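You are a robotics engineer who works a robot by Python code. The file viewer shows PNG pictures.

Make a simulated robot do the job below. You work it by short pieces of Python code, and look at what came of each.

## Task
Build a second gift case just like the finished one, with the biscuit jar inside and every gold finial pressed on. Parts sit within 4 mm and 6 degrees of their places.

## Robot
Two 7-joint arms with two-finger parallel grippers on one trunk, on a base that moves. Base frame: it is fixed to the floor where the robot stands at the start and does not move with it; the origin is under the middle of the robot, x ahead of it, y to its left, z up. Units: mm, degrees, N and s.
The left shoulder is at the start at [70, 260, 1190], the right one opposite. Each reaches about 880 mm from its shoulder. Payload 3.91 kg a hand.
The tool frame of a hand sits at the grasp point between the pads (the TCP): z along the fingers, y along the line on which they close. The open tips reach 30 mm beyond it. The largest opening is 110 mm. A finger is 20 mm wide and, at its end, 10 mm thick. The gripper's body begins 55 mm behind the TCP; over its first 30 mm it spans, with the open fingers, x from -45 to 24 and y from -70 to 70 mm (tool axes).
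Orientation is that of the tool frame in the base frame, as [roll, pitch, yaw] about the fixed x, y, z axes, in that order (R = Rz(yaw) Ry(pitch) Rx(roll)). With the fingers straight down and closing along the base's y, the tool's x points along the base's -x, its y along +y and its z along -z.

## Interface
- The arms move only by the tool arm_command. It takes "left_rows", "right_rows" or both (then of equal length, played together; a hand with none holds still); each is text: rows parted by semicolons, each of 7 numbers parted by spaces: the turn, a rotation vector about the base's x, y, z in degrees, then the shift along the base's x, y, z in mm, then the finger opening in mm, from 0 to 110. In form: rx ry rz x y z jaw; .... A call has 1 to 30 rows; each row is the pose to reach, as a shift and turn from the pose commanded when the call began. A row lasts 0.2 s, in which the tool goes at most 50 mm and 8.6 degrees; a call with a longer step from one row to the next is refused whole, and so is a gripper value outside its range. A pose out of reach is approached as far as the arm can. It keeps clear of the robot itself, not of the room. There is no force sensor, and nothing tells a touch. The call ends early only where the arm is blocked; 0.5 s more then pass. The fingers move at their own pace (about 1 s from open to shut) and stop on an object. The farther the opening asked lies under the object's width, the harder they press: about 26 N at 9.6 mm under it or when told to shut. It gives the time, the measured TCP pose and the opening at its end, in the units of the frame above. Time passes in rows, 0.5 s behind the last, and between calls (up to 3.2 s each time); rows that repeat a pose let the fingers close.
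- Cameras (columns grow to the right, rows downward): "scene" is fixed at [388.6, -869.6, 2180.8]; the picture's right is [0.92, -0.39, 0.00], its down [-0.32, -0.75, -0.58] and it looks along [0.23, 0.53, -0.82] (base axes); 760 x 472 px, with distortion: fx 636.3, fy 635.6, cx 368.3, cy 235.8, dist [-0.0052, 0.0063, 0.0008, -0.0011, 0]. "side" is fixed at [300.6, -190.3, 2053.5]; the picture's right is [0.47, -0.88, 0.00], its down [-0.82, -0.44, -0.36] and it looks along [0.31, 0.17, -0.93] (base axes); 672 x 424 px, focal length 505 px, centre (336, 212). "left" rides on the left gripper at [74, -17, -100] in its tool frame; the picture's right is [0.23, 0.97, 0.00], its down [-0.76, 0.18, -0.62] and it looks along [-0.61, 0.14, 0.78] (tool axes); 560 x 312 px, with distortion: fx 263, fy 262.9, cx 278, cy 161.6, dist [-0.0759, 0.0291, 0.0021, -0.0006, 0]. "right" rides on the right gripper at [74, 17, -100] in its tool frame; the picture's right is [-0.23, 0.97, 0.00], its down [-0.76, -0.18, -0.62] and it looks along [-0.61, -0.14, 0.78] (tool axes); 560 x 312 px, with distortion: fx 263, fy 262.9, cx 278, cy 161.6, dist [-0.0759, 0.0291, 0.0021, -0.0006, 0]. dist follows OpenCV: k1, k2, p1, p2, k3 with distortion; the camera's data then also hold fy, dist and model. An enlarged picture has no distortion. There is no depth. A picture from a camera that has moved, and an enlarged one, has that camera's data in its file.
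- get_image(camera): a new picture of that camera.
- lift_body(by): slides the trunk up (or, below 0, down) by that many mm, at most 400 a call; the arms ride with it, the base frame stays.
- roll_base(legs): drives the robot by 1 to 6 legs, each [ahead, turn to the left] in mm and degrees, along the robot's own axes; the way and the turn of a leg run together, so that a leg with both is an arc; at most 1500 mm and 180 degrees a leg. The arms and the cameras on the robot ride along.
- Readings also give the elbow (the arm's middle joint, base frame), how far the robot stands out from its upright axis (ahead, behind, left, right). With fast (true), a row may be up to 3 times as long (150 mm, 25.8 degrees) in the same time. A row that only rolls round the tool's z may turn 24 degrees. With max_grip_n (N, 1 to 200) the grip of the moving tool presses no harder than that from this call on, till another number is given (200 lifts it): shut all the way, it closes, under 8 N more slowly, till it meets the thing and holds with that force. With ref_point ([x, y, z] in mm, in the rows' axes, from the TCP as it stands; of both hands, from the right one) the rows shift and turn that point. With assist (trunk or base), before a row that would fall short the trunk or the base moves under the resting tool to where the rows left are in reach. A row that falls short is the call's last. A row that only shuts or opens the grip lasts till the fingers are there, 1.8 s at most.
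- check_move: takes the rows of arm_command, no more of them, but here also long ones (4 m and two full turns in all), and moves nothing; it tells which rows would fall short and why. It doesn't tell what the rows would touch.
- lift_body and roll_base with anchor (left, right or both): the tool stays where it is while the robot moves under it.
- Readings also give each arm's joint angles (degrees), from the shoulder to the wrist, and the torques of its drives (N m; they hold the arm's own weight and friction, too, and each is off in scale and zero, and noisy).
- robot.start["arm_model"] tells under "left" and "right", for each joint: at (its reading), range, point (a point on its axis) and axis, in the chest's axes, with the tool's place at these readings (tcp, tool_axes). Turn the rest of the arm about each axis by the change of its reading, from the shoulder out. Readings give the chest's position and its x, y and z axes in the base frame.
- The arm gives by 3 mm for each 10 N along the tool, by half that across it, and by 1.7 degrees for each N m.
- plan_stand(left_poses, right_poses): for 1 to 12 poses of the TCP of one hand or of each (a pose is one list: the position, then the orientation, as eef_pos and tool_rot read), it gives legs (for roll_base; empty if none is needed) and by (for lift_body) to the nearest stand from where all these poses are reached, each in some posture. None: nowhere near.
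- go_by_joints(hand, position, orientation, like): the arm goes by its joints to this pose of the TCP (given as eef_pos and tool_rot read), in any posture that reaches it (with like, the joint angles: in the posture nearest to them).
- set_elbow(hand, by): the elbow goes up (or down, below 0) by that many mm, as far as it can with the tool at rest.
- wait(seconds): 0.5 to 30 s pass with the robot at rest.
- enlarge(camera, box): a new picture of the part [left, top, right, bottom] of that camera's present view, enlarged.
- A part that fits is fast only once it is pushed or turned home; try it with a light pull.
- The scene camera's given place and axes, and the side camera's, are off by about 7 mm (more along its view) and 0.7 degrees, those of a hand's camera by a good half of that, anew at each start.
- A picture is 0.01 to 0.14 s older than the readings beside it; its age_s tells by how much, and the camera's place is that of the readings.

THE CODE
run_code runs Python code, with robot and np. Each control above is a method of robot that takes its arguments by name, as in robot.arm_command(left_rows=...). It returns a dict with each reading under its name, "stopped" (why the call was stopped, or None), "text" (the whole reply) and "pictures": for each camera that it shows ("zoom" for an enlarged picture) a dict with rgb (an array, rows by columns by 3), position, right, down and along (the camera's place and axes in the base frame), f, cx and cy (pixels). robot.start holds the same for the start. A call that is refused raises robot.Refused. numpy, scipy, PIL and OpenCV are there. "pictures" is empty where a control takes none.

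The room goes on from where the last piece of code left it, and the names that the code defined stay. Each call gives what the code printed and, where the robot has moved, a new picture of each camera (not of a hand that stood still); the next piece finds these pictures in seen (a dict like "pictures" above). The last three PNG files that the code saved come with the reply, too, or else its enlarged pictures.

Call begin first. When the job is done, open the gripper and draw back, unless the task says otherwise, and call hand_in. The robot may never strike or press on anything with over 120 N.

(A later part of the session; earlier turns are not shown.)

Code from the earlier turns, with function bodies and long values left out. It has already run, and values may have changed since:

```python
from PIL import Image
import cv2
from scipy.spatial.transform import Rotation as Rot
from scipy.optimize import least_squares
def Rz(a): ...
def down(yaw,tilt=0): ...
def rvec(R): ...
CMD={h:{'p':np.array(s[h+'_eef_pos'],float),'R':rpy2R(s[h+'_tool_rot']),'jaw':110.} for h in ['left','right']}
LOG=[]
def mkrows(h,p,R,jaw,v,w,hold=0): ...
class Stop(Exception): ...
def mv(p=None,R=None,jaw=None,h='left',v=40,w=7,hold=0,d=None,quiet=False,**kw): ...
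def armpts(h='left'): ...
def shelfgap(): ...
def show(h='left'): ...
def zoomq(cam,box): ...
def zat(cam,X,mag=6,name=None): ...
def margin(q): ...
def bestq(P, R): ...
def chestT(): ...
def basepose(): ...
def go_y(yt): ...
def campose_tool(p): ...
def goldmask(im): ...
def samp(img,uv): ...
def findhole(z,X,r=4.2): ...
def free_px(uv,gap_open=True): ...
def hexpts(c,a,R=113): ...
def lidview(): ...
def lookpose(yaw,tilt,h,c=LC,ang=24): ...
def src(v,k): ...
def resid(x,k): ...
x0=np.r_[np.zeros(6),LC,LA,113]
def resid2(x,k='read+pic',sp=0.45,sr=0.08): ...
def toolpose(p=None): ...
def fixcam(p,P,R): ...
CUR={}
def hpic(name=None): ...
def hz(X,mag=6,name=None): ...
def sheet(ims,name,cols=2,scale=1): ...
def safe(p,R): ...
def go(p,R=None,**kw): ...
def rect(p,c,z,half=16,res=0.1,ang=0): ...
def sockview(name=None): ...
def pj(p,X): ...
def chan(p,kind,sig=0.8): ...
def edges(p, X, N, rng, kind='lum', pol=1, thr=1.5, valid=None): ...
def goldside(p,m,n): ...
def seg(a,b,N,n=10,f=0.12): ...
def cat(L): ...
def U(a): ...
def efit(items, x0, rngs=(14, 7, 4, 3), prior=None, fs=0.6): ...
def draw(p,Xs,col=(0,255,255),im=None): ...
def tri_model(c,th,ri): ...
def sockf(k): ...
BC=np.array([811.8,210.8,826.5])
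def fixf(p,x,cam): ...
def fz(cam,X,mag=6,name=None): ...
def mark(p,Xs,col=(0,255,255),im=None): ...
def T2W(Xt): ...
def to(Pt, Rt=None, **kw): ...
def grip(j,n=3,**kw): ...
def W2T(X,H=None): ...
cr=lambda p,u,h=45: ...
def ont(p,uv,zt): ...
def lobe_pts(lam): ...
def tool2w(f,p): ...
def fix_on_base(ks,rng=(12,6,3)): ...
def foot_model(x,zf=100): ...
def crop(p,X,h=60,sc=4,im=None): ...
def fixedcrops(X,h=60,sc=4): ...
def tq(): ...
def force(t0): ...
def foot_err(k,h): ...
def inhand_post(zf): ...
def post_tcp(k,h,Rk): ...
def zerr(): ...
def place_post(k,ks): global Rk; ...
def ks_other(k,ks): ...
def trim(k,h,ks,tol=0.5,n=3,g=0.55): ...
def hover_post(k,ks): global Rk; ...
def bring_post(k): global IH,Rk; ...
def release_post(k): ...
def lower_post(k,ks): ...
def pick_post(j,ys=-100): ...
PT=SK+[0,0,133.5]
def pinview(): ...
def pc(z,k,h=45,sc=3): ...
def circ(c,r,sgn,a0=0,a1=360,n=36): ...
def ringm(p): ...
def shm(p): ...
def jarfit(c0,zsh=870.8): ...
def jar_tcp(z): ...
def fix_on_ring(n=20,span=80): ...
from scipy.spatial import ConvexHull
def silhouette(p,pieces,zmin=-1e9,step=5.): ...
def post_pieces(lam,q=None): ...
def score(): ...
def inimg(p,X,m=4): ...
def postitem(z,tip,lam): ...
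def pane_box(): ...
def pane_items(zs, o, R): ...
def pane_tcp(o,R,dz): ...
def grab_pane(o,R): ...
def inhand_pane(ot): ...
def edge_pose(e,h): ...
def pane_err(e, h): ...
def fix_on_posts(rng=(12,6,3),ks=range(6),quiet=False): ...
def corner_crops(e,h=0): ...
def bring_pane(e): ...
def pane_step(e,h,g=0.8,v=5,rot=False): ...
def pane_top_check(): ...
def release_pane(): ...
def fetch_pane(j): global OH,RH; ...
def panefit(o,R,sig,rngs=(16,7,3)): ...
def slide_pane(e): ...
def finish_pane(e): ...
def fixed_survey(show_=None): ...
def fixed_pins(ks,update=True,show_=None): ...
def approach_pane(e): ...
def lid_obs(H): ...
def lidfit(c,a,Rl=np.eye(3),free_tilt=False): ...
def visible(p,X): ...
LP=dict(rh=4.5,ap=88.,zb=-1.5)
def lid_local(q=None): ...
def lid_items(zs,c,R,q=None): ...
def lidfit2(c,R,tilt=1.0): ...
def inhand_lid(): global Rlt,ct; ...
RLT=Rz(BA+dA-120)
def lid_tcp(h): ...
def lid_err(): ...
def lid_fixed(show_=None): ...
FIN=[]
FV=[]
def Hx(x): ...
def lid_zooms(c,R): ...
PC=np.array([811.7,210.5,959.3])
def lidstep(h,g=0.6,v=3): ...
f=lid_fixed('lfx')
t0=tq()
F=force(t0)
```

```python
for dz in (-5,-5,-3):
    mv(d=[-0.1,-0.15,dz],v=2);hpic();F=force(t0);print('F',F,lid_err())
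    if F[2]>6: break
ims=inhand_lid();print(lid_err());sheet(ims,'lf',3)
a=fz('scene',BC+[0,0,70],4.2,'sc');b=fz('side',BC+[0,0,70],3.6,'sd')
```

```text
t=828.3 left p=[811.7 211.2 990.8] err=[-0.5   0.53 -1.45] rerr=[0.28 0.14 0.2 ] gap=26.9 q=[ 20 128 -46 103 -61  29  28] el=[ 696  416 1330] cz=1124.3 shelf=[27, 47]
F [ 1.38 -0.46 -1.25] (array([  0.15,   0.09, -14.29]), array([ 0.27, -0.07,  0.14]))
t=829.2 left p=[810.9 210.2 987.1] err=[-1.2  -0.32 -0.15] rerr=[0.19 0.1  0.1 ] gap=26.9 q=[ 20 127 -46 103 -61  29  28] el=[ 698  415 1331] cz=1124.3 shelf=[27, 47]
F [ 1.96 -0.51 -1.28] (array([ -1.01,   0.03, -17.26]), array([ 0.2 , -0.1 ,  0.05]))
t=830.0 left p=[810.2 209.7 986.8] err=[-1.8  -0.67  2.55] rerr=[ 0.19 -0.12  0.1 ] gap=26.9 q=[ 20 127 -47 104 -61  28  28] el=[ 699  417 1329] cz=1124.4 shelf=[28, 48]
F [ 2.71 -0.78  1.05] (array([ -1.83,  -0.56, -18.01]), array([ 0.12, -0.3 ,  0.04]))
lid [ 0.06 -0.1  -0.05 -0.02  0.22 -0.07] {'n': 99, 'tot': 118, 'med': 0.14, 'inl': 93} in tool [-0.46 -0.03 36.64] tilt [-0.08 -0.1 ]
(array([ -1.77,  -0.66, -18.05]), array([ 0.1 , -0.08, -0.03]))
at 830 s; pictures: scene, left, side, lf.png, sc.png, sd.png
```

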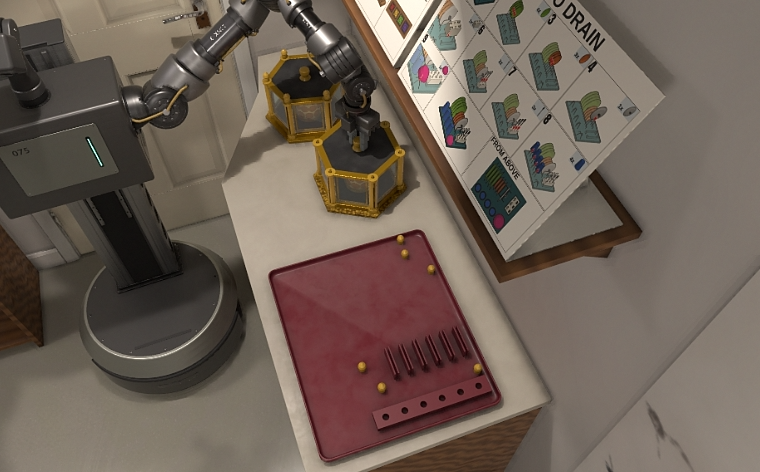

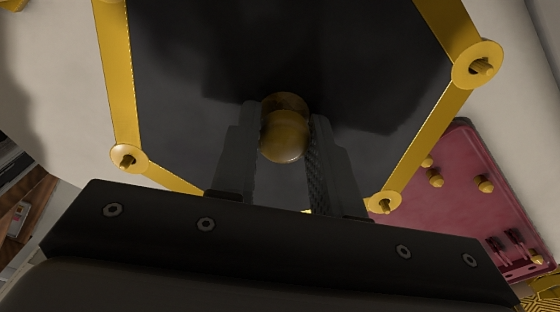

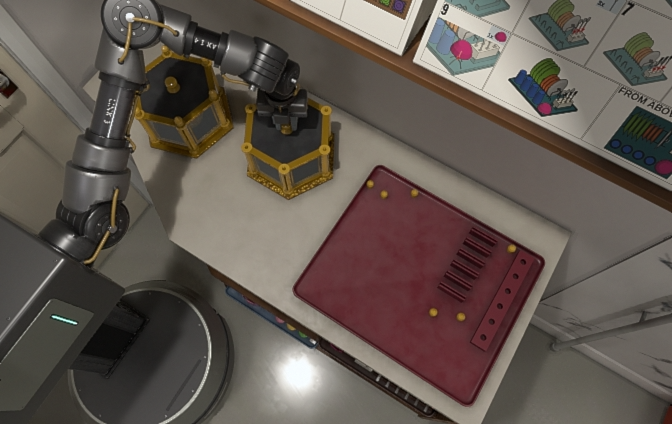

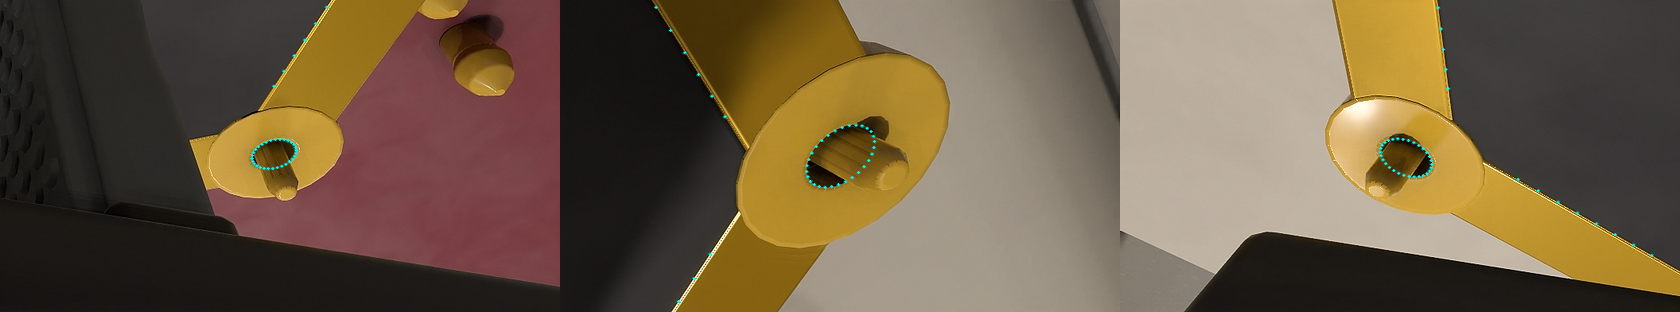

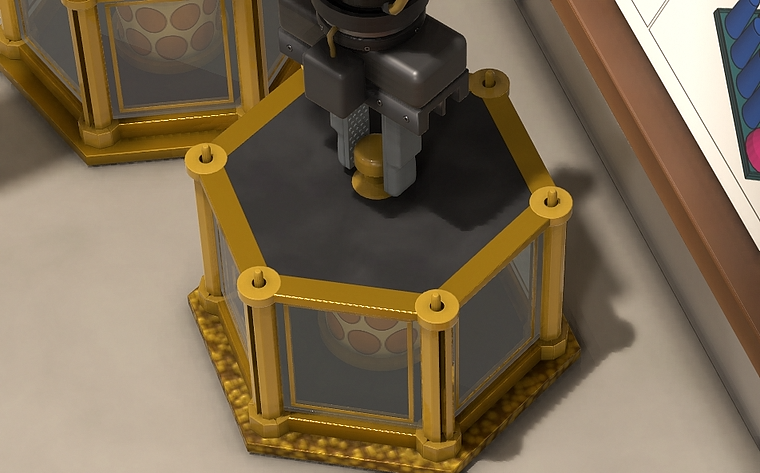

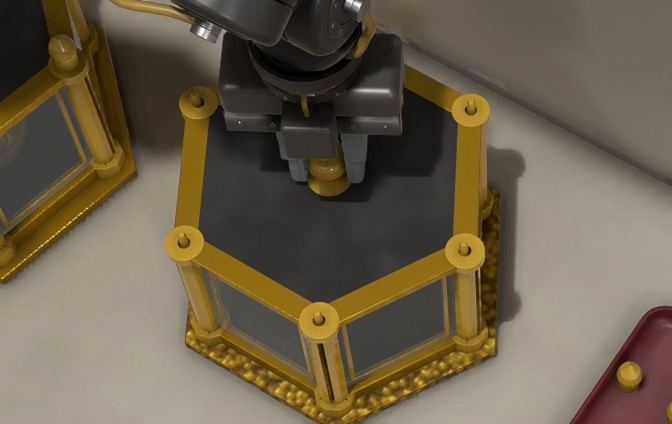

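```python
f=lid_fixed();e,r=lid_err();ex=e[:2]+0.6*f[:2];print(ex)
mv(d=np.r_[-0.7*ex,1.5],v=2);hpic();print(lid_err(),lid_fixed())
grip(32,2);grip(46,2)
mv(d=[0,0,25],v=8);mv(d=[0,0,45],v=20)
c,Rl,ims=lidfit2(np.r_[PC[:2],949.5],RLT);print(c,rvec(Rl@RLT.T))
a=fz('scene',BC+[0,0,70],4.2,'sc');b=fz('side',BC+[0,0,70],3.6,'sd')
```

```text
scene lid - estimate [ 0.82 -0.52 -0.  ] {'n': 105, 'tot': 150, 'med': 0.37, 'inl': 104}
side lid - estimate [0.95 0.61 0.05] {'n': 73, 'tot': 104, 'med': 0.16, 'inl': 72}
[-1.24 -0.63]
t=830.4 left p=[812.4 210.7 986.5] err=[-0.47 -0.11  0.75] rerr=[ 0.15 -0.03  0.1 ] gap=26.9 q=[ 20 127 -47 103 -61  28  28] el=[ 699  417 1329] cz=1124.2 shelf=[28, 48]
scene lid - estimate [-0.32 -0.28  0.  ] {'n': 108, 'tot': 150, 'med': 0.26, 'inl': 108}
side lid - estimate [-0.22  0.36  0.  ] {'n': 72, 'tot': 104, 'med': 0.24, 'inl': 71}
(array([  0.78,   0.07, -18.87]), array([ 0.12,  0.01, -0.02])) [-0.27  0.04  0.  ]
t=831.6 left p=[812.1 210.7 986.2] err=[-0.77 -0.11  0.45] rerr=[ 0.15 -0.03  0.1 ] gap=31.7 q=[ 20 127 -47 103 -61  28  28] el=[ 706  416 1328] cz=1124.3 shelf=[28, 48]
t=832.8 left p=[812.3 210.6 986. ] err=[-0.57 -0.21  0.25] rerr=[-0.07  0.19  0.1 ] gap=45.7 q=[ 20 127 -47 103 -61  28  28] el=[ 706  416 1328] cz=1124.3 shelf=[28, 48]
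t=834.0 left p=[ 812.4  211.3 1011. ] err=[-0.47  0.49  0.25] rerr=[-0.03  0.1   0.1 ] gap=45.7 q=[ 19 129 -45 102 -62  32  27] el=[ 689  420 1343] cz=1124.3 shelf=[27, 46]
t=835.2 left p=[ 813.6  211.3 1054.6] err=[ 0.73  0.49 -1.15] rerr=[-0.03  0.1   0.1 ] gap=45.7 q=[ 17 134 -42 100 -63  38  25] el=[ 671  416 1367] cz=1124.0 shelf=[36, 35]
lid [ 0.5   0.51 -0.99  0.06  0.05 -0.2 ] {'n': 127, 'tot': 141, 'med': 0.13, 'inl': 120} in tool [ -1.57  -0.26 105.95] tilt [ 0.05 -0.06]
[812.2  211.01 948.51] [ 0.06  0.05 -0.2 ]
at 835 s; pictures: scene, left, side, sc.png, sd.png
```

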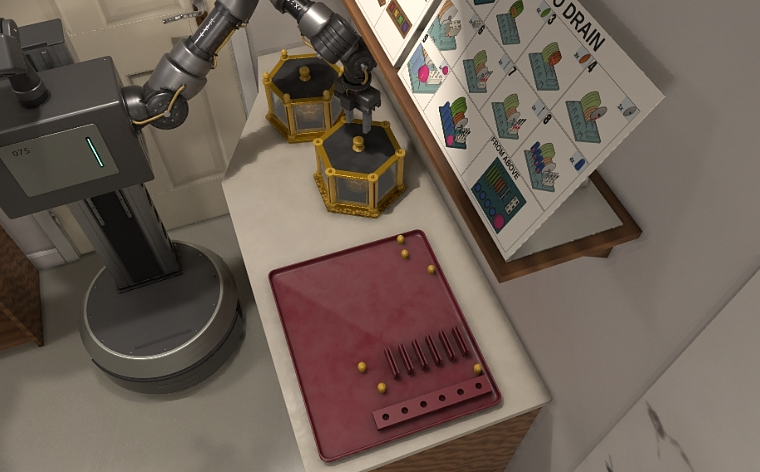

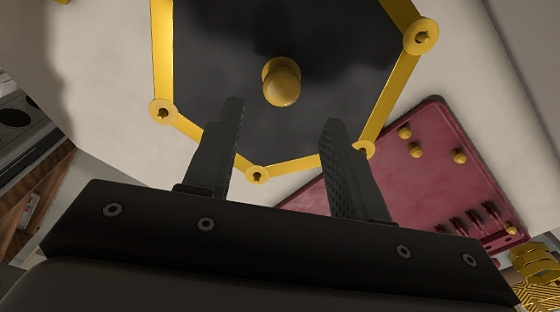

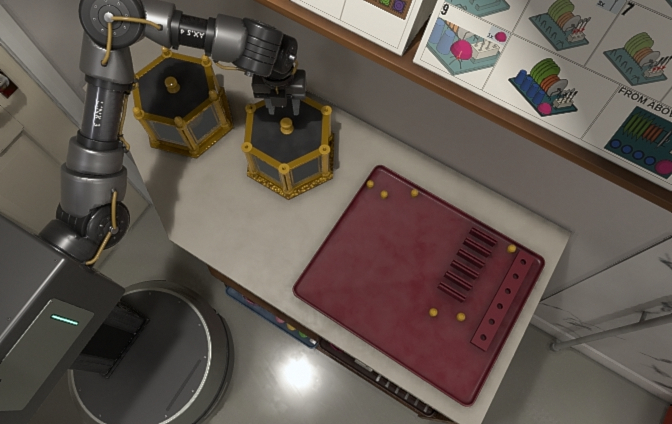

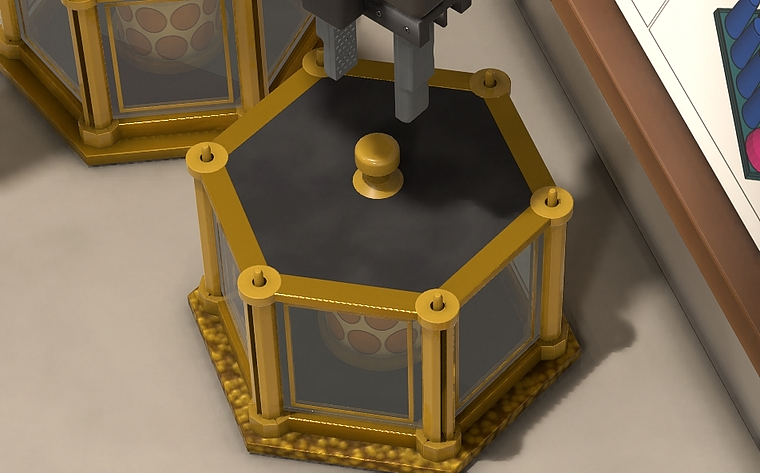

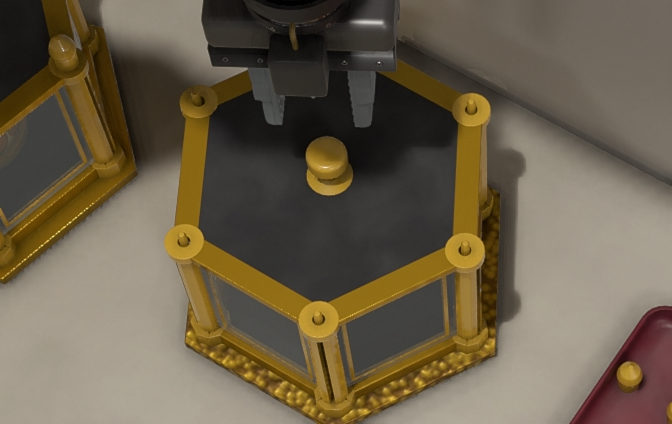

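```python
sheet([cv2.resize(z['rgb'],None,fx=1.5,fy=1.5,interpolation=cv2.INTER_CUBIC) for z in FV],'fv',2)
print(FIN)
```

```text
[array([828.78, -21.72, 823.  ]), array([819.44, -67.63, 823.  ]), array([ 859.56, -135.33,  823.  ]), array([ 598.94, -306.67,  823.  ]), array([ 618.98, -370.35,  823.  ]), array([ 839.01, -416.45,  823.  ])]
at 835 s; pictures: fv.png
```

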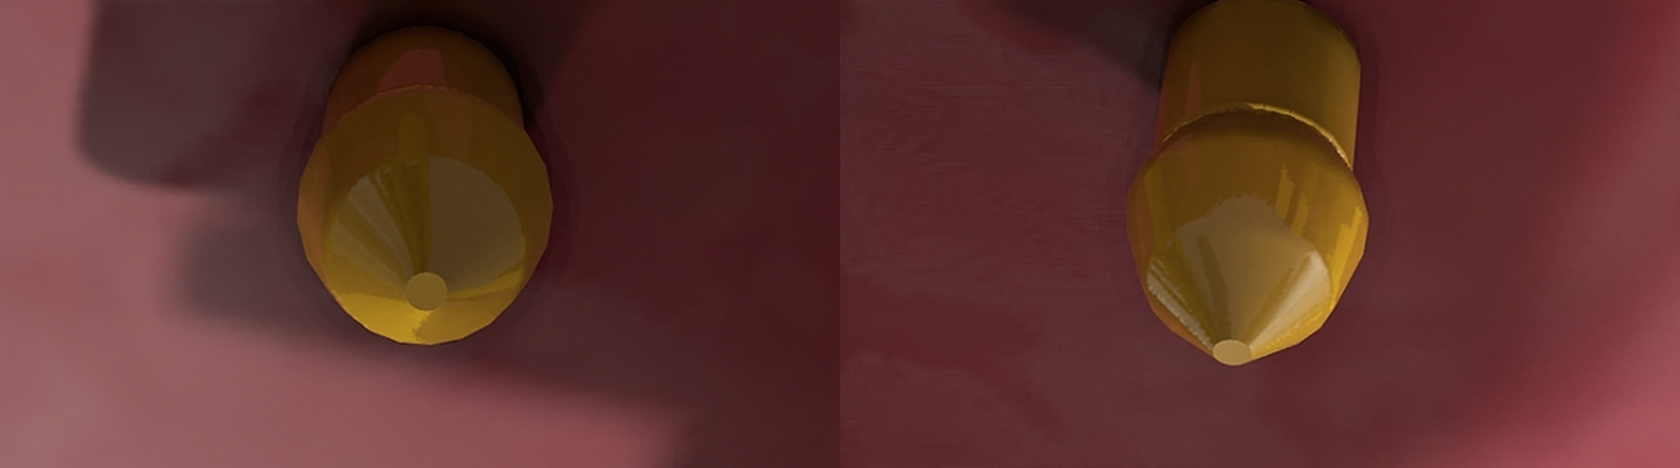

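```python
def goldch(z):
    a=cv2.GaussianBlur(z['rgb'].astype(np.float32),(0,0),1.2);return (a[...,1]-a[...,2])/(a[...,1]+a[...,2]+12)
def contour(z,X,thr=0.2):
    g=goldch(z);m=(g>thr).astype(np.uint8);n,lab=cv2.connectedComponents(m);u=np.round(pj(z,X)[0]).astype(int)
    m=(lab==lab[u[1],u[0]]).astype(np.uint8);cs,_=cv2.findContours(m,cv2.RETR_EXTERNAL,cv2.CHAIN_APPROX_NONE);P=max(cs,key=len)[:,0].astype(float)
    H,W=g.shape;return P[(P[:,0]>1)&(P[:,1]>1)&(P[:,0]<W-2)&(P[:,1]<H-2)][::3]
def rings(pr,n=48):
    a=np.linspace(0,2*np.pi,n,endpoint=False);return np.vstack([np.c_[r*np.cos(a),r*np.sin(a),np.full(n,z)] for z,r in pr])
def sdist(z,pieces,P):
    D=[]
    for V in pieces:
        h=ConvexHull(pj(z,V));D.append((P@h.equations[:,:2].T+h.equations[:,2]).max(1))
    return np.min(D,0)
CS=[contour(z,FIN[1]) for z in FV]
def prof(x):
    rc,z1,r1,z2,r2,z3,r3,H,rt=x
    return [[(0,rc),(z1,rc)],[(z1,r1),(z2,r2),(z3,r3),(H,rt)]]
def res(x):
    out=[]
    for i,(z,P) in enumerate(zip(FV,CS)):
        b=np.r_[x[9+2*i:11+2*i],804]
        out.append(sdist(z,[rings(p)+b for p in prof(x[:9])],P)+0.5)
        out.append(3*(pj(z,b+[0,0,x[7]])[0]-[(284,194),(261,235)][i]))
    out.append((x[:9]-x0[:9])*0.1);out.append((x[9:11]-x[11:13])*2)
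    return np.concatenate(out)
x0=np.array([7.5,12,7.5,19,9.3,25,7,31,1.3,819.4,-67.6,819.4,-67.6])
r=least_squares(res,x0,loss='soft_l1');print(r.x,np.median(abs(r.fun)))
ims=[]
for i,(z,P) in enumerate(zip(FV,CS)):
    b=np.r_[r.x[9+2*i:11+2*i],804];im=draw(z,np.vstack([rings(p) for p in prof(r.x[:9])])+b)
    for q in P: im[int(q[1]),int(q[0])]=(255,0,255)
    ims.append(im)
sheet(ims,'fv',2,1.5)
```

```text
[  8.    11.8    8.11  16.5    9.68  23.26   7.63  29.49   1.5  820.1  -67.   818.22 -66.39] 0.4597529915493084
at 835 s; pictures: fv.png
```

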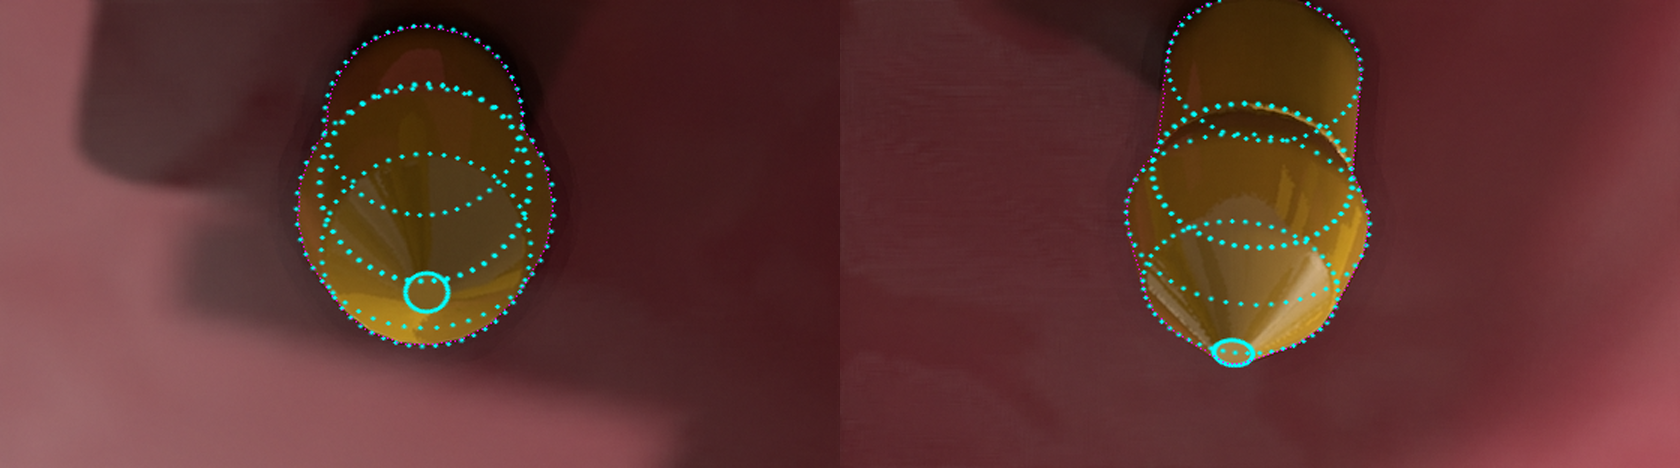

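```python
FP=r.x[:9].copy()
def yawof(R): 
    x=-R[:,0];return np.degrees(np.arctan2(x[1],x[0]))
print(yawof(down(-90)),yawof(down(-153.6)))
for k in range(6):
    seen_=set()
    for h,p,R,rd in LOG:
        if h=='left' and np.linalg.norm(p[:2]-PT[k][:2])<8 and p[2]<1000:
            key=(round(yawof(R)/5)*5,round(rd['robot x, y, heading'][1]/20)*20)
            if key not in seen_:
                seen_.add(key);print(k,key,np.round(p),np.round(rd['left_joint angles']).astype(int),np.round(rd['robot x, y, heading']),rd['chest position'][2])
ims=[]
for i in range(6):
    for cam in('scene','side'):
        z=fz(cam,FIN[i],6);ims.append(crop(z,FIN[i]-[0,0,8],135,1))
sheet(ims,'fins',6)
print(robot.start['arm_model']['left'])
```

```text
-89.99999999999999 -153.6
0 (-65, 460) [910. 260. 976.] [ 23 124 -59  82 -63  34  96] [131. 453. -93.] 1120.7
1 (-125, 480) [820. 322. 976.] [ 38 133 -65 108 -63  26  48] [128. 471. -93.] 1120.1
2 (-65, 460) [720. 271. 975.] [ 41 131 -52 129 -69  21 130] [122. 456. -92.] 1121.0
3 (-125, 460) [714. 162. 975.] [ 13 123 -26 117 -66  23  79] [124. 470. -92.] 1120.7
4 (-65, 460) [805. 100. 976.] [ -5 120 -18  90 -66  30 122] [124. 460. -93.] 1120.2
5 (-125, 460) [904. 151. 974.] [ -9 120 -31  70 -60  41  45] [126. 468. -93.] 1120.9
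{'at': [122.64, 4.18, -114.15, 68.27, -83.65, 37.94, 149.14], 'range': [[-66.0, 170.0], [-23.0, 147.0], [-147.0, 147.0], [2.0, 144.0], [-84.0, 84.0], [-115.0, 115.0], [-172.0, 172.0]], 'point': [[69.8, 188.0, 0.0], [69.8, 260.4, 0.0], [165.1, 268.7, 61.1], [396.1, 259.8, 194.0], [549.0, 82.4, 192.8], [589.8, 106.8, 131.6], [589.8, 106.8, 76.6]], 'axis': [[0.0, -1.0, 0.0002], [-0.5394, 0.0002, 0.842], [-0.8398, -0.073, -0.538], [0.4671, 0.4079, -0.7845], [-0.6777, -0.4048, -0.614], [-0.5128, 0.8585, 0.0], [0.0009, 0.0005, 1.0]], 'slides': [False, False, False, False, False, False, False], 'tcp': [589.7, 106.7, -58.4], 'tool_axes': [[-1.0, 0.0001, 0.0009], [0.0001, 1.0, -0.0005], [-0.0009, -0.0005, -1.0]]}
at 835 s; pictures: fins.png
```

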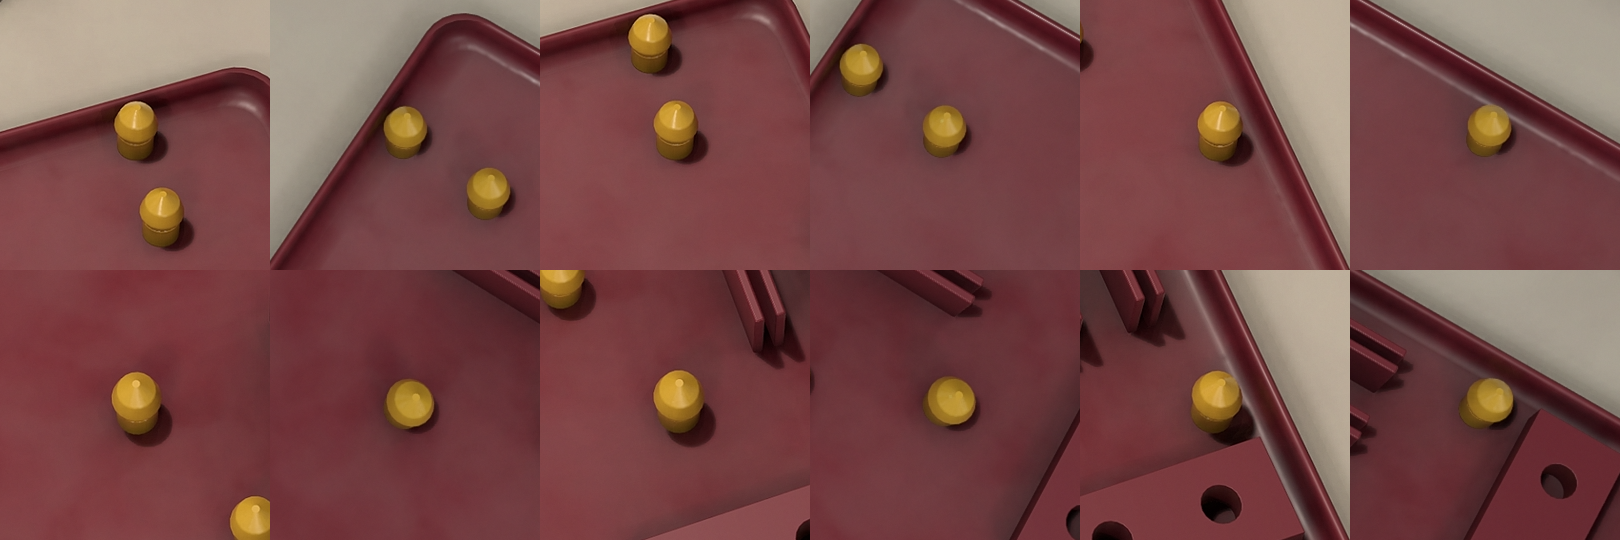

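```python
print(LP)
def handpts():
    P=[[x,y,z] for x in(-45,24) for y in(-70,0,70) for z in(-55,-120)]
    P+=[[x,y,z] for x in(55,97) for y in(-45,5) for z in(-80,-135)]
    return np.array(P,float)
HP=handpts()
def clear(p,R):
    X=HP@R.T+p;w=(980+0.045*X[:,1]-X[:,0]).min();out=[w]
    for C,top in((BC,981),(np.array([777,521,0]),983)):
        d=np.hypot(np.maximum(np.linalg.norm(X[:,:2]-C[:2],axis=1)-124,0),np.maximum(X[:,2]-top,0));out.append(d.min())
    return np.round(out,1)
def gos(p,R=None,m=6,**kw):
    R=CMD['left']['R'] if R is None else R
    cl=np.min([clear(a,b) for a,b,_ in mkrows('left',np.array(p,float),R,0,10,4)],0)
    if cl.min()<m: raise Stop('clearance '+str(cl))
    return go(p,R,**kw)
for k in range(6):
    print(k,[(y,clear(np.r_[PT[k][:2],985],down(y)).tolist()) for y in(-65,-90,-125)])
for i in range(6):
    print('F',i,[(y,clear(np.r_[FIN[i][:2],840],down(y)).tolist()) for y in(-65,-90,-180,-270)])
```

```text
{'rh': np.float64(4.316945109640121), 'ap': np.float64(86.63984531730758), 'zb': np.float64(-0.474002557391477)}
0 [(-65, [-1.6, 59.0, 109.6]), (-90, [9.3, 59.0, 103.1]), (-125, [9.3, 59.0, 112.1])]
1 [(-65, [92.8, 59.0, 77.7]), (-90, [103.7, 59.0, 79.0]), (-125, [103.7, 59.0, 59.4])]
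2 [(-65, [189.1, 59.0, 93.4]), (-90, [200.0, 59.0, 89.9]), (-125, [200.0, 59.0, 85.7])]
3 [(-65, [191.0, 59.0, 182.6]), (-90, [202.0, 59.0, 166.2]), (-125, [202.0, 59.0, 156.9])]
4 [(-65, [96.7, 59.0, 221.8]), (-90, [107.6, 59.0, 215.6]), (-125, [107.6, 59.0, 210.8])]
5 [(-65, [0.4, 59.0, 189.7]), (-90, [11.3, 59.0, 181.5]), (-125, [11.3, 59.0, 196.8])]
F 0 [(-65, [67.3, 19.8, 329.0]), (-90, [78.2, 13.3, 321.8]), (-180, [53.0, 40.9, 348.8]), (-270, [79.2, 64.3, 374.1])]
F 1 [(-65, [74.6, 66.6, 374.6]), (-90, [85.5, 57.9, 367.6]), (-180, [60.3, 86.8, 394.6]), (-270, [86.4, 109.6, 420.3])]
F 2 [(-65, [31.4, 132.4, 444.2]), (-90, [42.3, 125.1, 436.6]), (-180, [17.1, 152.1, 463.5]), (-270, [43.3, 177.9, 487.5])]
F 3 [(-65, [284.3, 368.7, 644.2]), (-90, [295.2, 345.0, 626.9]), (-180, [270.0, 361.7, 649.2]), (-270, [296.2, 369.6, 666.1])]
F 4 [(-65, [261.4, 418.0, 700.6]), (-90, [272.3, 395.3, 684.9]), (-180, [247.1, 414.3, 708.2]), (-270, [273.3, 426.0, 726.9])]
F 5 [(-65, [39.3, 413.3, 723.8]), (-90, [50.2, 406.5, 716.6]), (-180, [25.0, 433.5, 743.6]), (-270, [51.2, 458.9, 768.5])]
at 835 s; pictures: none, as the robot has not moved
```

```python
FR=[rings([(0,8.0),(11.5,8.0)],32),rings([(11.8,8.0),(16.5,9.65),(23.26,7.6),(29.5,1.5)],32)]
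def finitems(z,b,R,f_of,step=4,thr=3,kind='gold',valid=None,zmin=-1):
    X,T,N=silhouette(z,[V@R.T+b for V in FR],step=step)
    k=visible(z,X)&inimg(z,X);X,T,N=X[k],T[k],N[k];Xl=(X-b)@R;Tl=T@R;Nl=N@R
    k=Xl[:,2]>zmin;Xl,Tl,Nl=Xl[k],Tl[k],Nl[k]
    def f(x):
        bb,RR=f_of(x);return Xl@RR.T+bb,Tl@RR.T,Nl@RR.T
    return (z,f,dict(kind=kind,pol=1,thr=thr,valid=valid))
def finfit(b,name=None,mag=5):
    b=np.array(b,float)
    for it in range(2):
        z=hz(b+[0,0,15],mag)
        item=finitems(z,b,np.eye(3),lambda x:(b+[x[0],x[1],0],np.eye(3)),thr=1.5)
        x,info=efit([item],[0,0],rngs=(30,14,6,3) if it==0 else (5,3),prior=lambda x:np.array(x)/10)
        im=draw(z,item[1](x)[0]);b=b+[x[0],x[1],0]
        if np.linalg.norm(x)<1.5: break
    print('fin',b,info,'in tool',W2T(b)[0])
    if name: Image.fromarray(im).save(name+'.png')
    return b,info
go_y(290)
gos([FIN[1][0],FIN[1][1],1040],down(-90),jaw=40)
gos([FIN[1][0],FIN[1][1],900],down(-90))
b,info=finfit(np.r_[FIN[1][:2],804],'ff')
```

```text
roll [116.7, 287.1, -92.6] None [443.0, 284.0, 779.0, 477.0]
t=839.5 left p=[ 821.1  -70.5 1039.5] err=[ 1.66 -2.87 -0.5 ] rerr=[ 0.   0.2 -0.1] gap=40.0 q=[ -7 126 -19  81 -69  40  87] el=[ 683  137 1334] cz=1125.4 shelf=[27, 42]
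t=840.9 left p=[818.9 -67.9 900.6] err=[-0.54 -0.27  0.6 ] rerr=[ 0.2  0.2 -0.2] gap=40.0 q=[-11 113 -19  86 -60  24  93] el=[ 726  136 1252] cz=1125.7 shelf=[71, 91]
fin [819.1  -67.01 804.  ] {'n': 94, 'tot': 94, 'med': 0.4, 'inl': 87} in tool [ 0.92  0.48 96.11]
at 841 s; pictures: scene, right, left, side, ff.png
```

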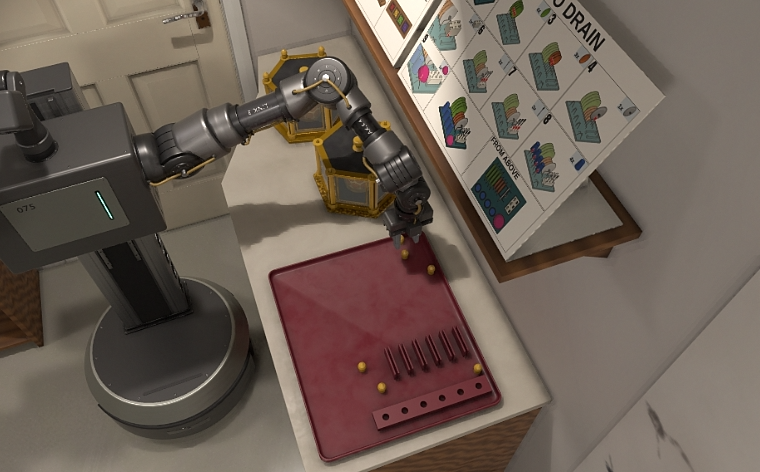

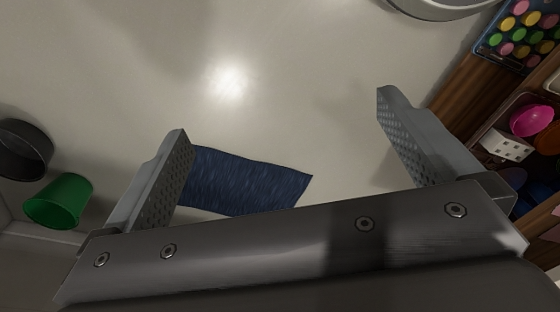

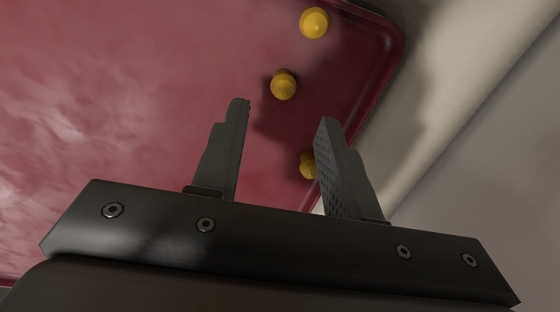

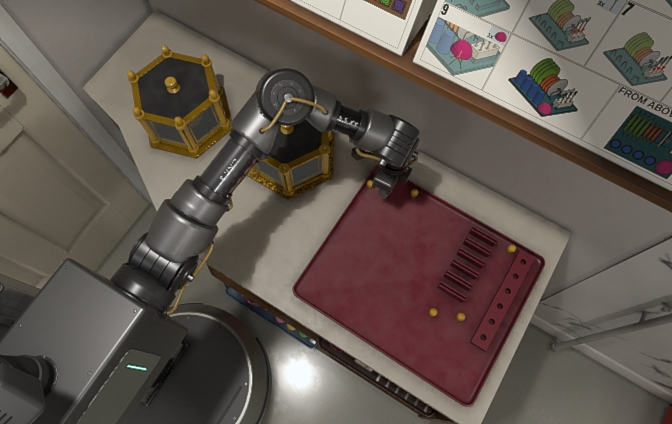

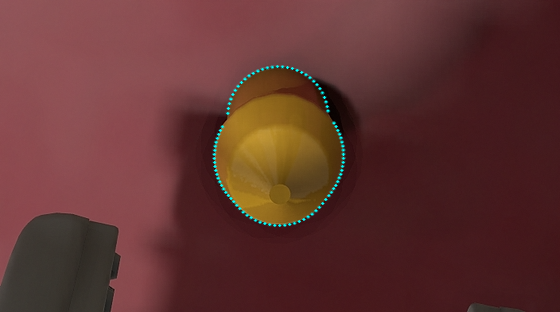

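```python
def fin_down(b,yaw,h=36,hs=(58,)):
    R=down(yaw)
    for hh in hs:
        hpic();to(np.r_[b[:2],804+hh],R,v=15);b,info=finfit(b)
        if info['inl']<0.5*info['tot']: raise Stop('bad fit')
    e=CUR['P'][:2]-b[:2];rr=rvec(CUR['R']@R.T)
    mv(CMD['left']['p']+np.r_[-0.7*e,804+h-CUR['P'][2]],Rot.from_rotvec(-0.7*rr,degrees=True).as_matrix()@CMD['left']['R'],v=8)
    b,info=finfit(b,'ff')
    if info['inl']<0.5*info['tot']: raise Stop('bad fit')
    return b
b=fin_down(b,-90)
print(rvec(CUR['R']@down(-90).T))
```

```text
t=842.0 left p=[819.7 -68.8 861.8] err=[ 0.17 -2.37 -0.09] rerr=[ 0.17  0.03 -0.01] gap=40.0 q=[-15 109 -17  86 -58  20  94] el=[ 731  138 1227] cz=1125.7 shelf=[94, 114]
fin [820.49 -67.27 804.  ] {'n': 110, 'tot': 110, 'med': 0.35, 'inl': 92} in tool [ 1.41 -0.07 57.77]
t=843.0 left p=[820.9 -68.9 840.4] err=[ 1.25 -3.45  0.29] rerr=[ 0.16 -0.03  0.16] gap=40.0 q=[-18 107 -15  85 -57  19  94] el=[ 736  132 1211] cz=1125.5 shelf=[107, 127]
fin [820.27 -67.67 804.  ] {'n': 138, 'tot': 138, 'med': 0.55, 'inl': 105} in tool [ 1.31 -0.47 36.08]
[-0.03 -0.14  0.27]
at 843 s; pictures: scene, left, side, ff.png
```

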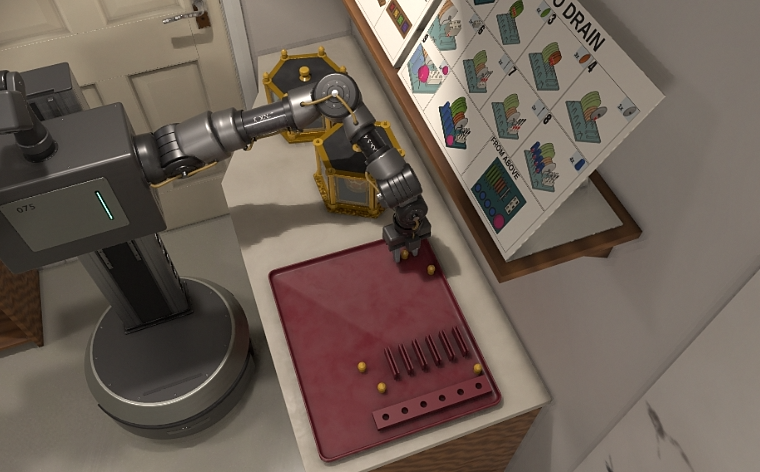

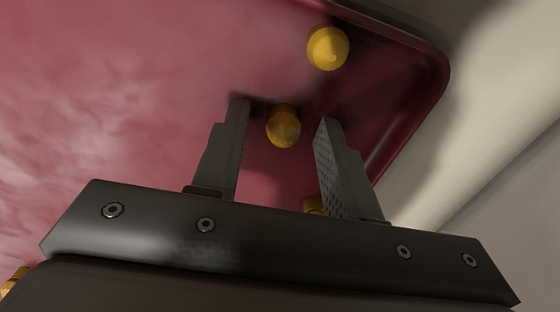

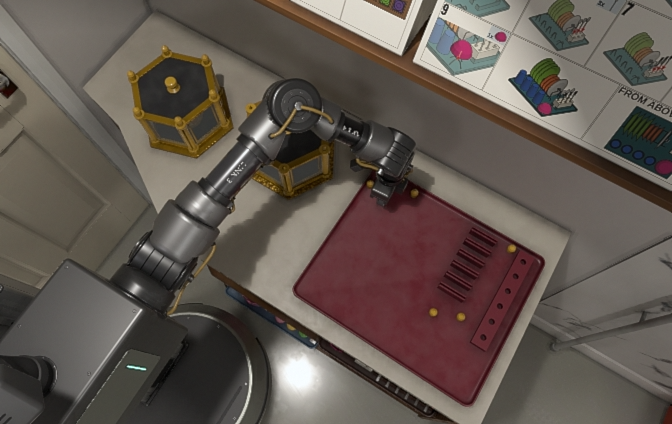

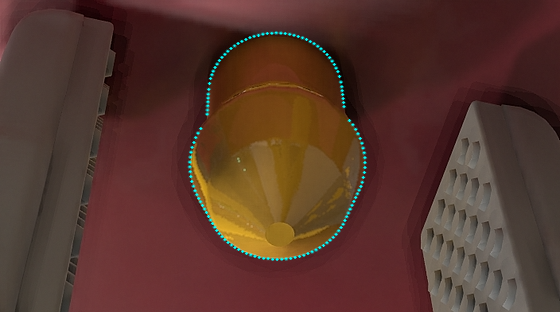

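```python
FH={}
def inhand_fin(name=None,dz=None):
    hpic();bt=FH['b'].copy();Rt=FH['R'].copy()
    for it in range(2):
        z=hz(T2W(bt+Rt@[0,0,14])[0],6);P,R=CUR['P'],CUR['R']
        def f_of(x,bt=bt,Rt=Rt):
            Rn=Rot.from_rotvec([x[2],x[3],0],degrees=True).as_matrix()@Rt
            cen=bt+Rt@[0,0,16.5]+[x[0],x[1],0]
            return P+R@(cen-Rn@[0,0,16.5]),R@Rn
        item=finitems(z,*f_of(np.zeros(4)),f_of,thr=1.5)
        x,info=efit([item],np.zeros(4),rngs=(20,10,5,3) if it==0 else (5,3),prior=lambda x:np.array(x)/[5,5,5,5])
        bw,Rw=f_of(x);bt=W2T(bw)[0];Rt=R.T@Rw
    im=draw(z,item[1](x)[0]);im=draw(z,rings([(29.5,1.5)],16)@Rw.T+bw,im=im)
    FH.update(b=bt,R=Rt);print('inhand',bt,'axis(tool)',np.round(Rt[:2,2]*57.3,2),info)
    if name: Image.fromarray(im).save(name+'.png')
    return im
FH.update(b=W2T(b)[0],R=CUR['R'].T.copy())
im0=inhand_fin()
grip(24,1);grip(0,3)
im1=inhand_fin()
mv(d=[0,0,30],v=10)
im2=inhand_fin()
sheet([im0,im1,im2],'ih',3)
```

```text
inhand [ 0.91 -0.3  36.07] axis(tool) [ 1.46 -0.33] {'n': 162, 'tot': 162, 'med': 0.4, 'inl': 134}
t=844.0 left p=[821.  -68.8 840.4] err=[ 1.35 -3.35  0.29] rerr=[ 0.16 -0.33 -0.24] gap=23.8 q=[-18 107 -15  85 -57  19  93] el=[ 736  132 1211] cz=1125.5 shelf=[107, 127]
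t=845.2 left p=[819.5 -68.2 840.3] err=[-0.15 -2.75  0.19] rerr=[ 0.16 -0.23 -0.24] gap=17.0 q=[-18 107 -16  85 -57  19  94] el=[ 734  134 1215] cz=1125.5 shelf=[107, 127]
inhand [ 1.11  0.09 36.06] axis(tool) [ 2.15 -0.45] {'n': 87, 'tot': 93, 'med': 0.36, 'inl': 73}
t=846.2 left p=[818.9 -67.3 870.3] err=[-0.75 -1.85  0.19] rerr=[ 0.16 -0.23 -0.24] gap=17.0 q=[-13 110 -18  86 -59  21  93] el=[ 734  138 1232] cz=1125.5 shelf=[90, 110]
inhand [ 1.21  0.1  36.07] axis(tool) [ 1.76 -0.71] {'n': 87, 'tot': 93, 'med': 0.41, 'inl': 74}
at 846 s; pictures: scene, left, side, ih.png
```

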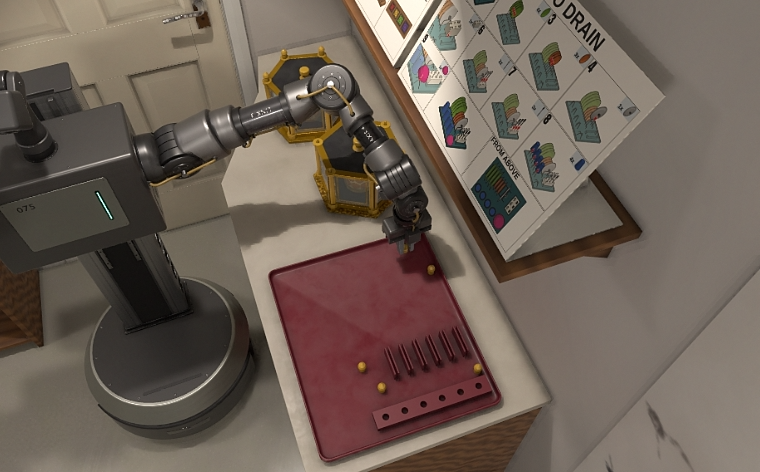

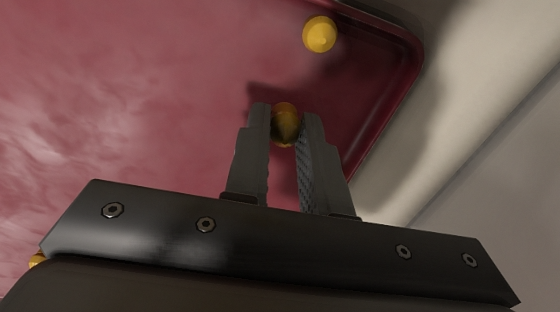

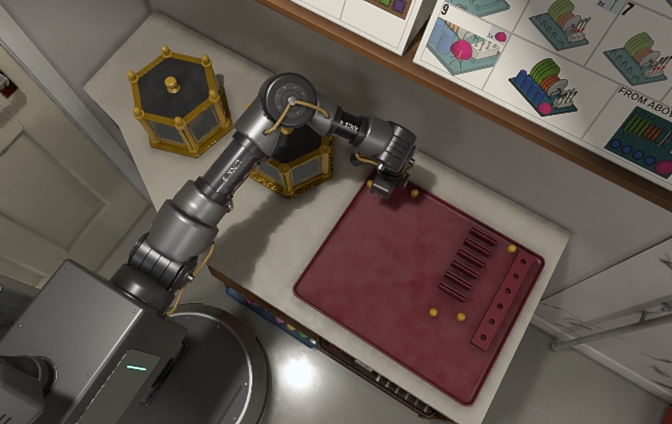

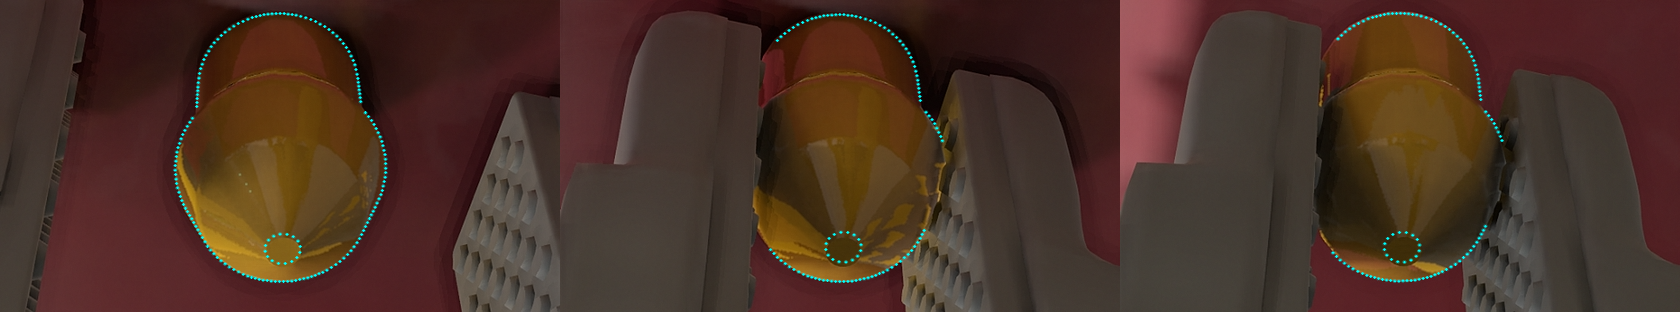

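```python
FH['b']=np.array([1.5,0.0,36.07]);FH['R']=down(-90).T.copy();FH0=dict(FH)
mv(d=[0,0,170])
go_y(460)
def fin_tcp(X,h,yaw):
    R=down(yaw);return np.r_[X[:2],959.3+h]-R@FH['b'],R
k=4;YAW=-125
gos(*fin_tcp(PT[k],50,YAW))
hpic();to(*fin_tcp(PT[k],26,YAW),v=10)
z=hz(PT[k]+[0,0,5],5,'hzp')
a=fz('scene',PT[k]+[0,0,15],6);b_=fz('side',PT[k]+[0,0,15],6)
sheet([crop(a,PT[k]+[0,0,15],100,3),crop(b_,PT[k]+[0,0,15],100,3)],'fx',2)
print(T2W(FH['b'])[0]-PT[k])
```

```text
t=848.2 left p=[ 817.8  -67.7 1041.4] err=[-1.85 -2.25  1.29] rerr=[ 0.16 -0.23 -0.24] gap=17.0 q=[ -6 126 -19  82 -69  39  88] el=[ 683  142 1336] cz=1125.4 shelf=[26, 41]
roll [127.0, 458.3, -92.0] None [445.0, 284.0, 772.0, 477.0]
t=852.2 left p=[ 802.9   98.4 1045. ] err=[-1.13 -1.39 -0.37] rerr=[0.06 0.08 0.  ] gap=17.0 q=[ -5 130 -22  88 -63  40  60] el=[ 679  316 1357] cz=1124.5 shelf=[29, 40]
t=853.2 left p=[ 802.5  102.  1019.3] err=[-2.25  0.4  -2.5 ] rerr=[ 0.12  0.15 -0.1 ] gap=17.0 q=[ -5 127 -22  90 -62  37  61] el=[ 691  316 1342] cz=1124.5 shelf=[26, 45]
[-1.18  1.27 24.09]
at 853 s; pictures: scene, right, left, side, hzp.png, fx.png
```

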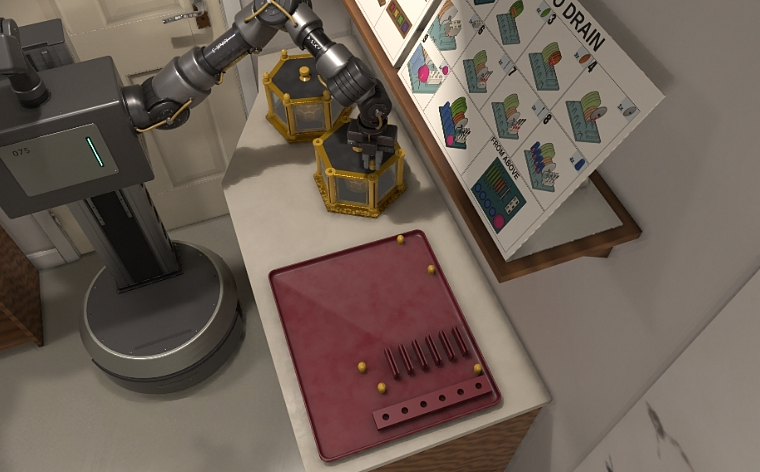

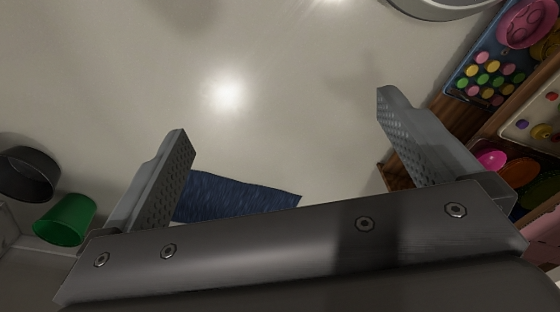

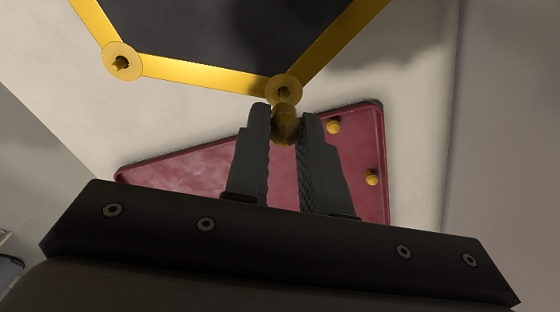

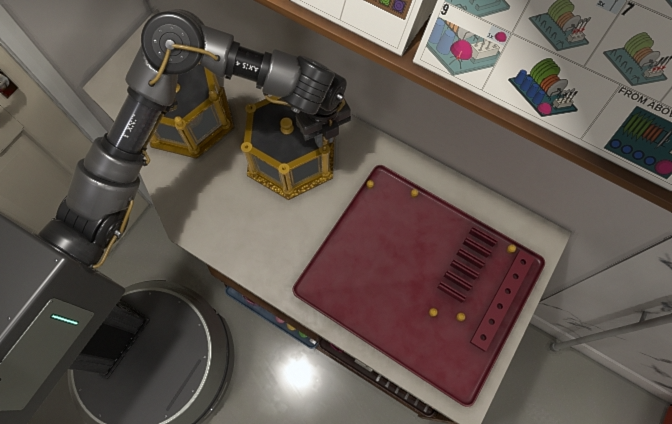

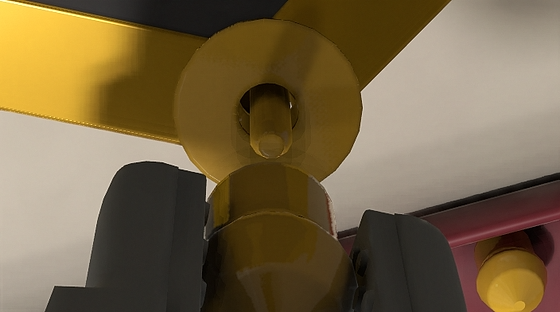

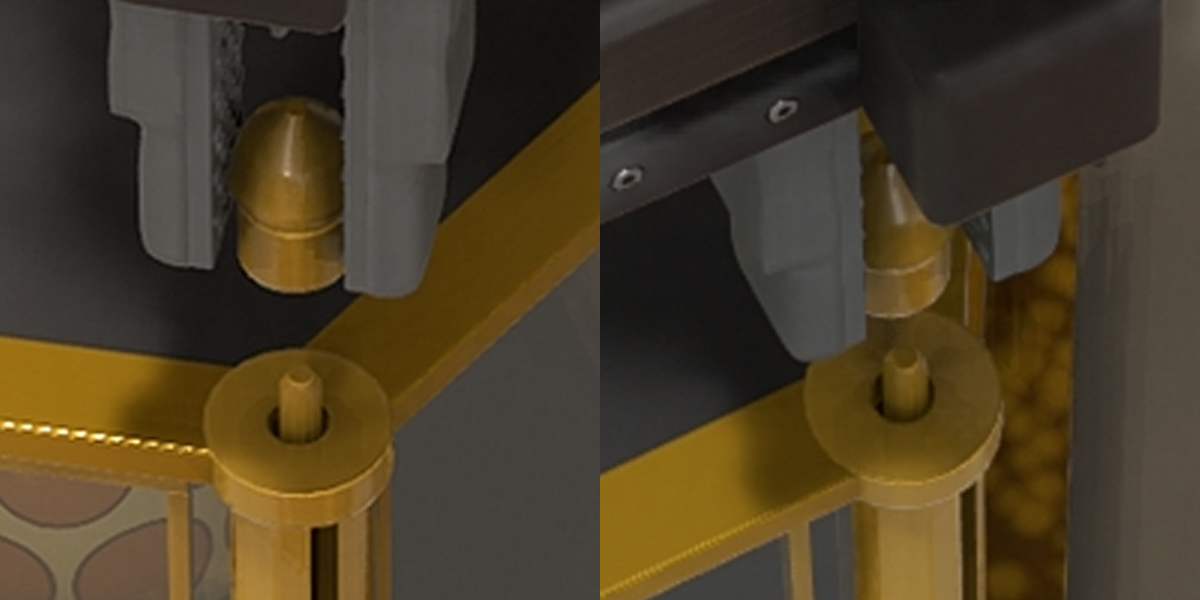

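```python
LC=np.array([812.2,210.8,949.3]);LR=Rz(-0.1)@RLT
def overlay(k,name='ov',X=None):
    X=PT[k] if X is None else X
    hpic();bw=T2W(FH['b'])[0];Rw=CUR['R']@FH['R']
    Hc=np.r_[PT[k][:2],949.3]
    pinp=np.vstack([rings([(0,1.9)],12)+X,rings([(0,4.3),(0,13.5)],24)+Hc])
    fin=rings([(0,8),(11.5,8)],24)@Rw.T+bw
    ims=[];mid=(bw+X)/2
    for z,hh,sc in((hz(X+[0,0,3],6),135,2),(fz('scene',mid,6),54,5),(fz('side',mid,6),54,5)):
        C=X+[0,0,3] if hh>100 else mid
        im=crop(z,C,hh,sc);u0=np.round(pj(z,C)[0])
        for pts,col in((pinp,(0,255,255)),(fin,(255,0,255))):
            for q in (pj(z,pts)-u0+hh)*sc: cv2.circle(im,(int(round(q[0])),int(round(q[1]))),1,col,-1)
        ims.append(im)
    sheet(ims,name,3)
overlay(4)
c,Rl,ims=lidfit2(LC,LR);print(c,rvec(Rl@RLT.T))
```

```text
lid [-1.74  0.35 -0.16 -0.18 -0.43  0.09] {'n': 68, 'tot': 82, 'med': 0.39, 'inl': 54} in tool [ 94.48 -56.94  70.43] tilt [-0.43  0.18]
[810.46 211.15 949.14] [-0.18 -0.43 -0.01]
at 853 s; pictures: ov.png
```

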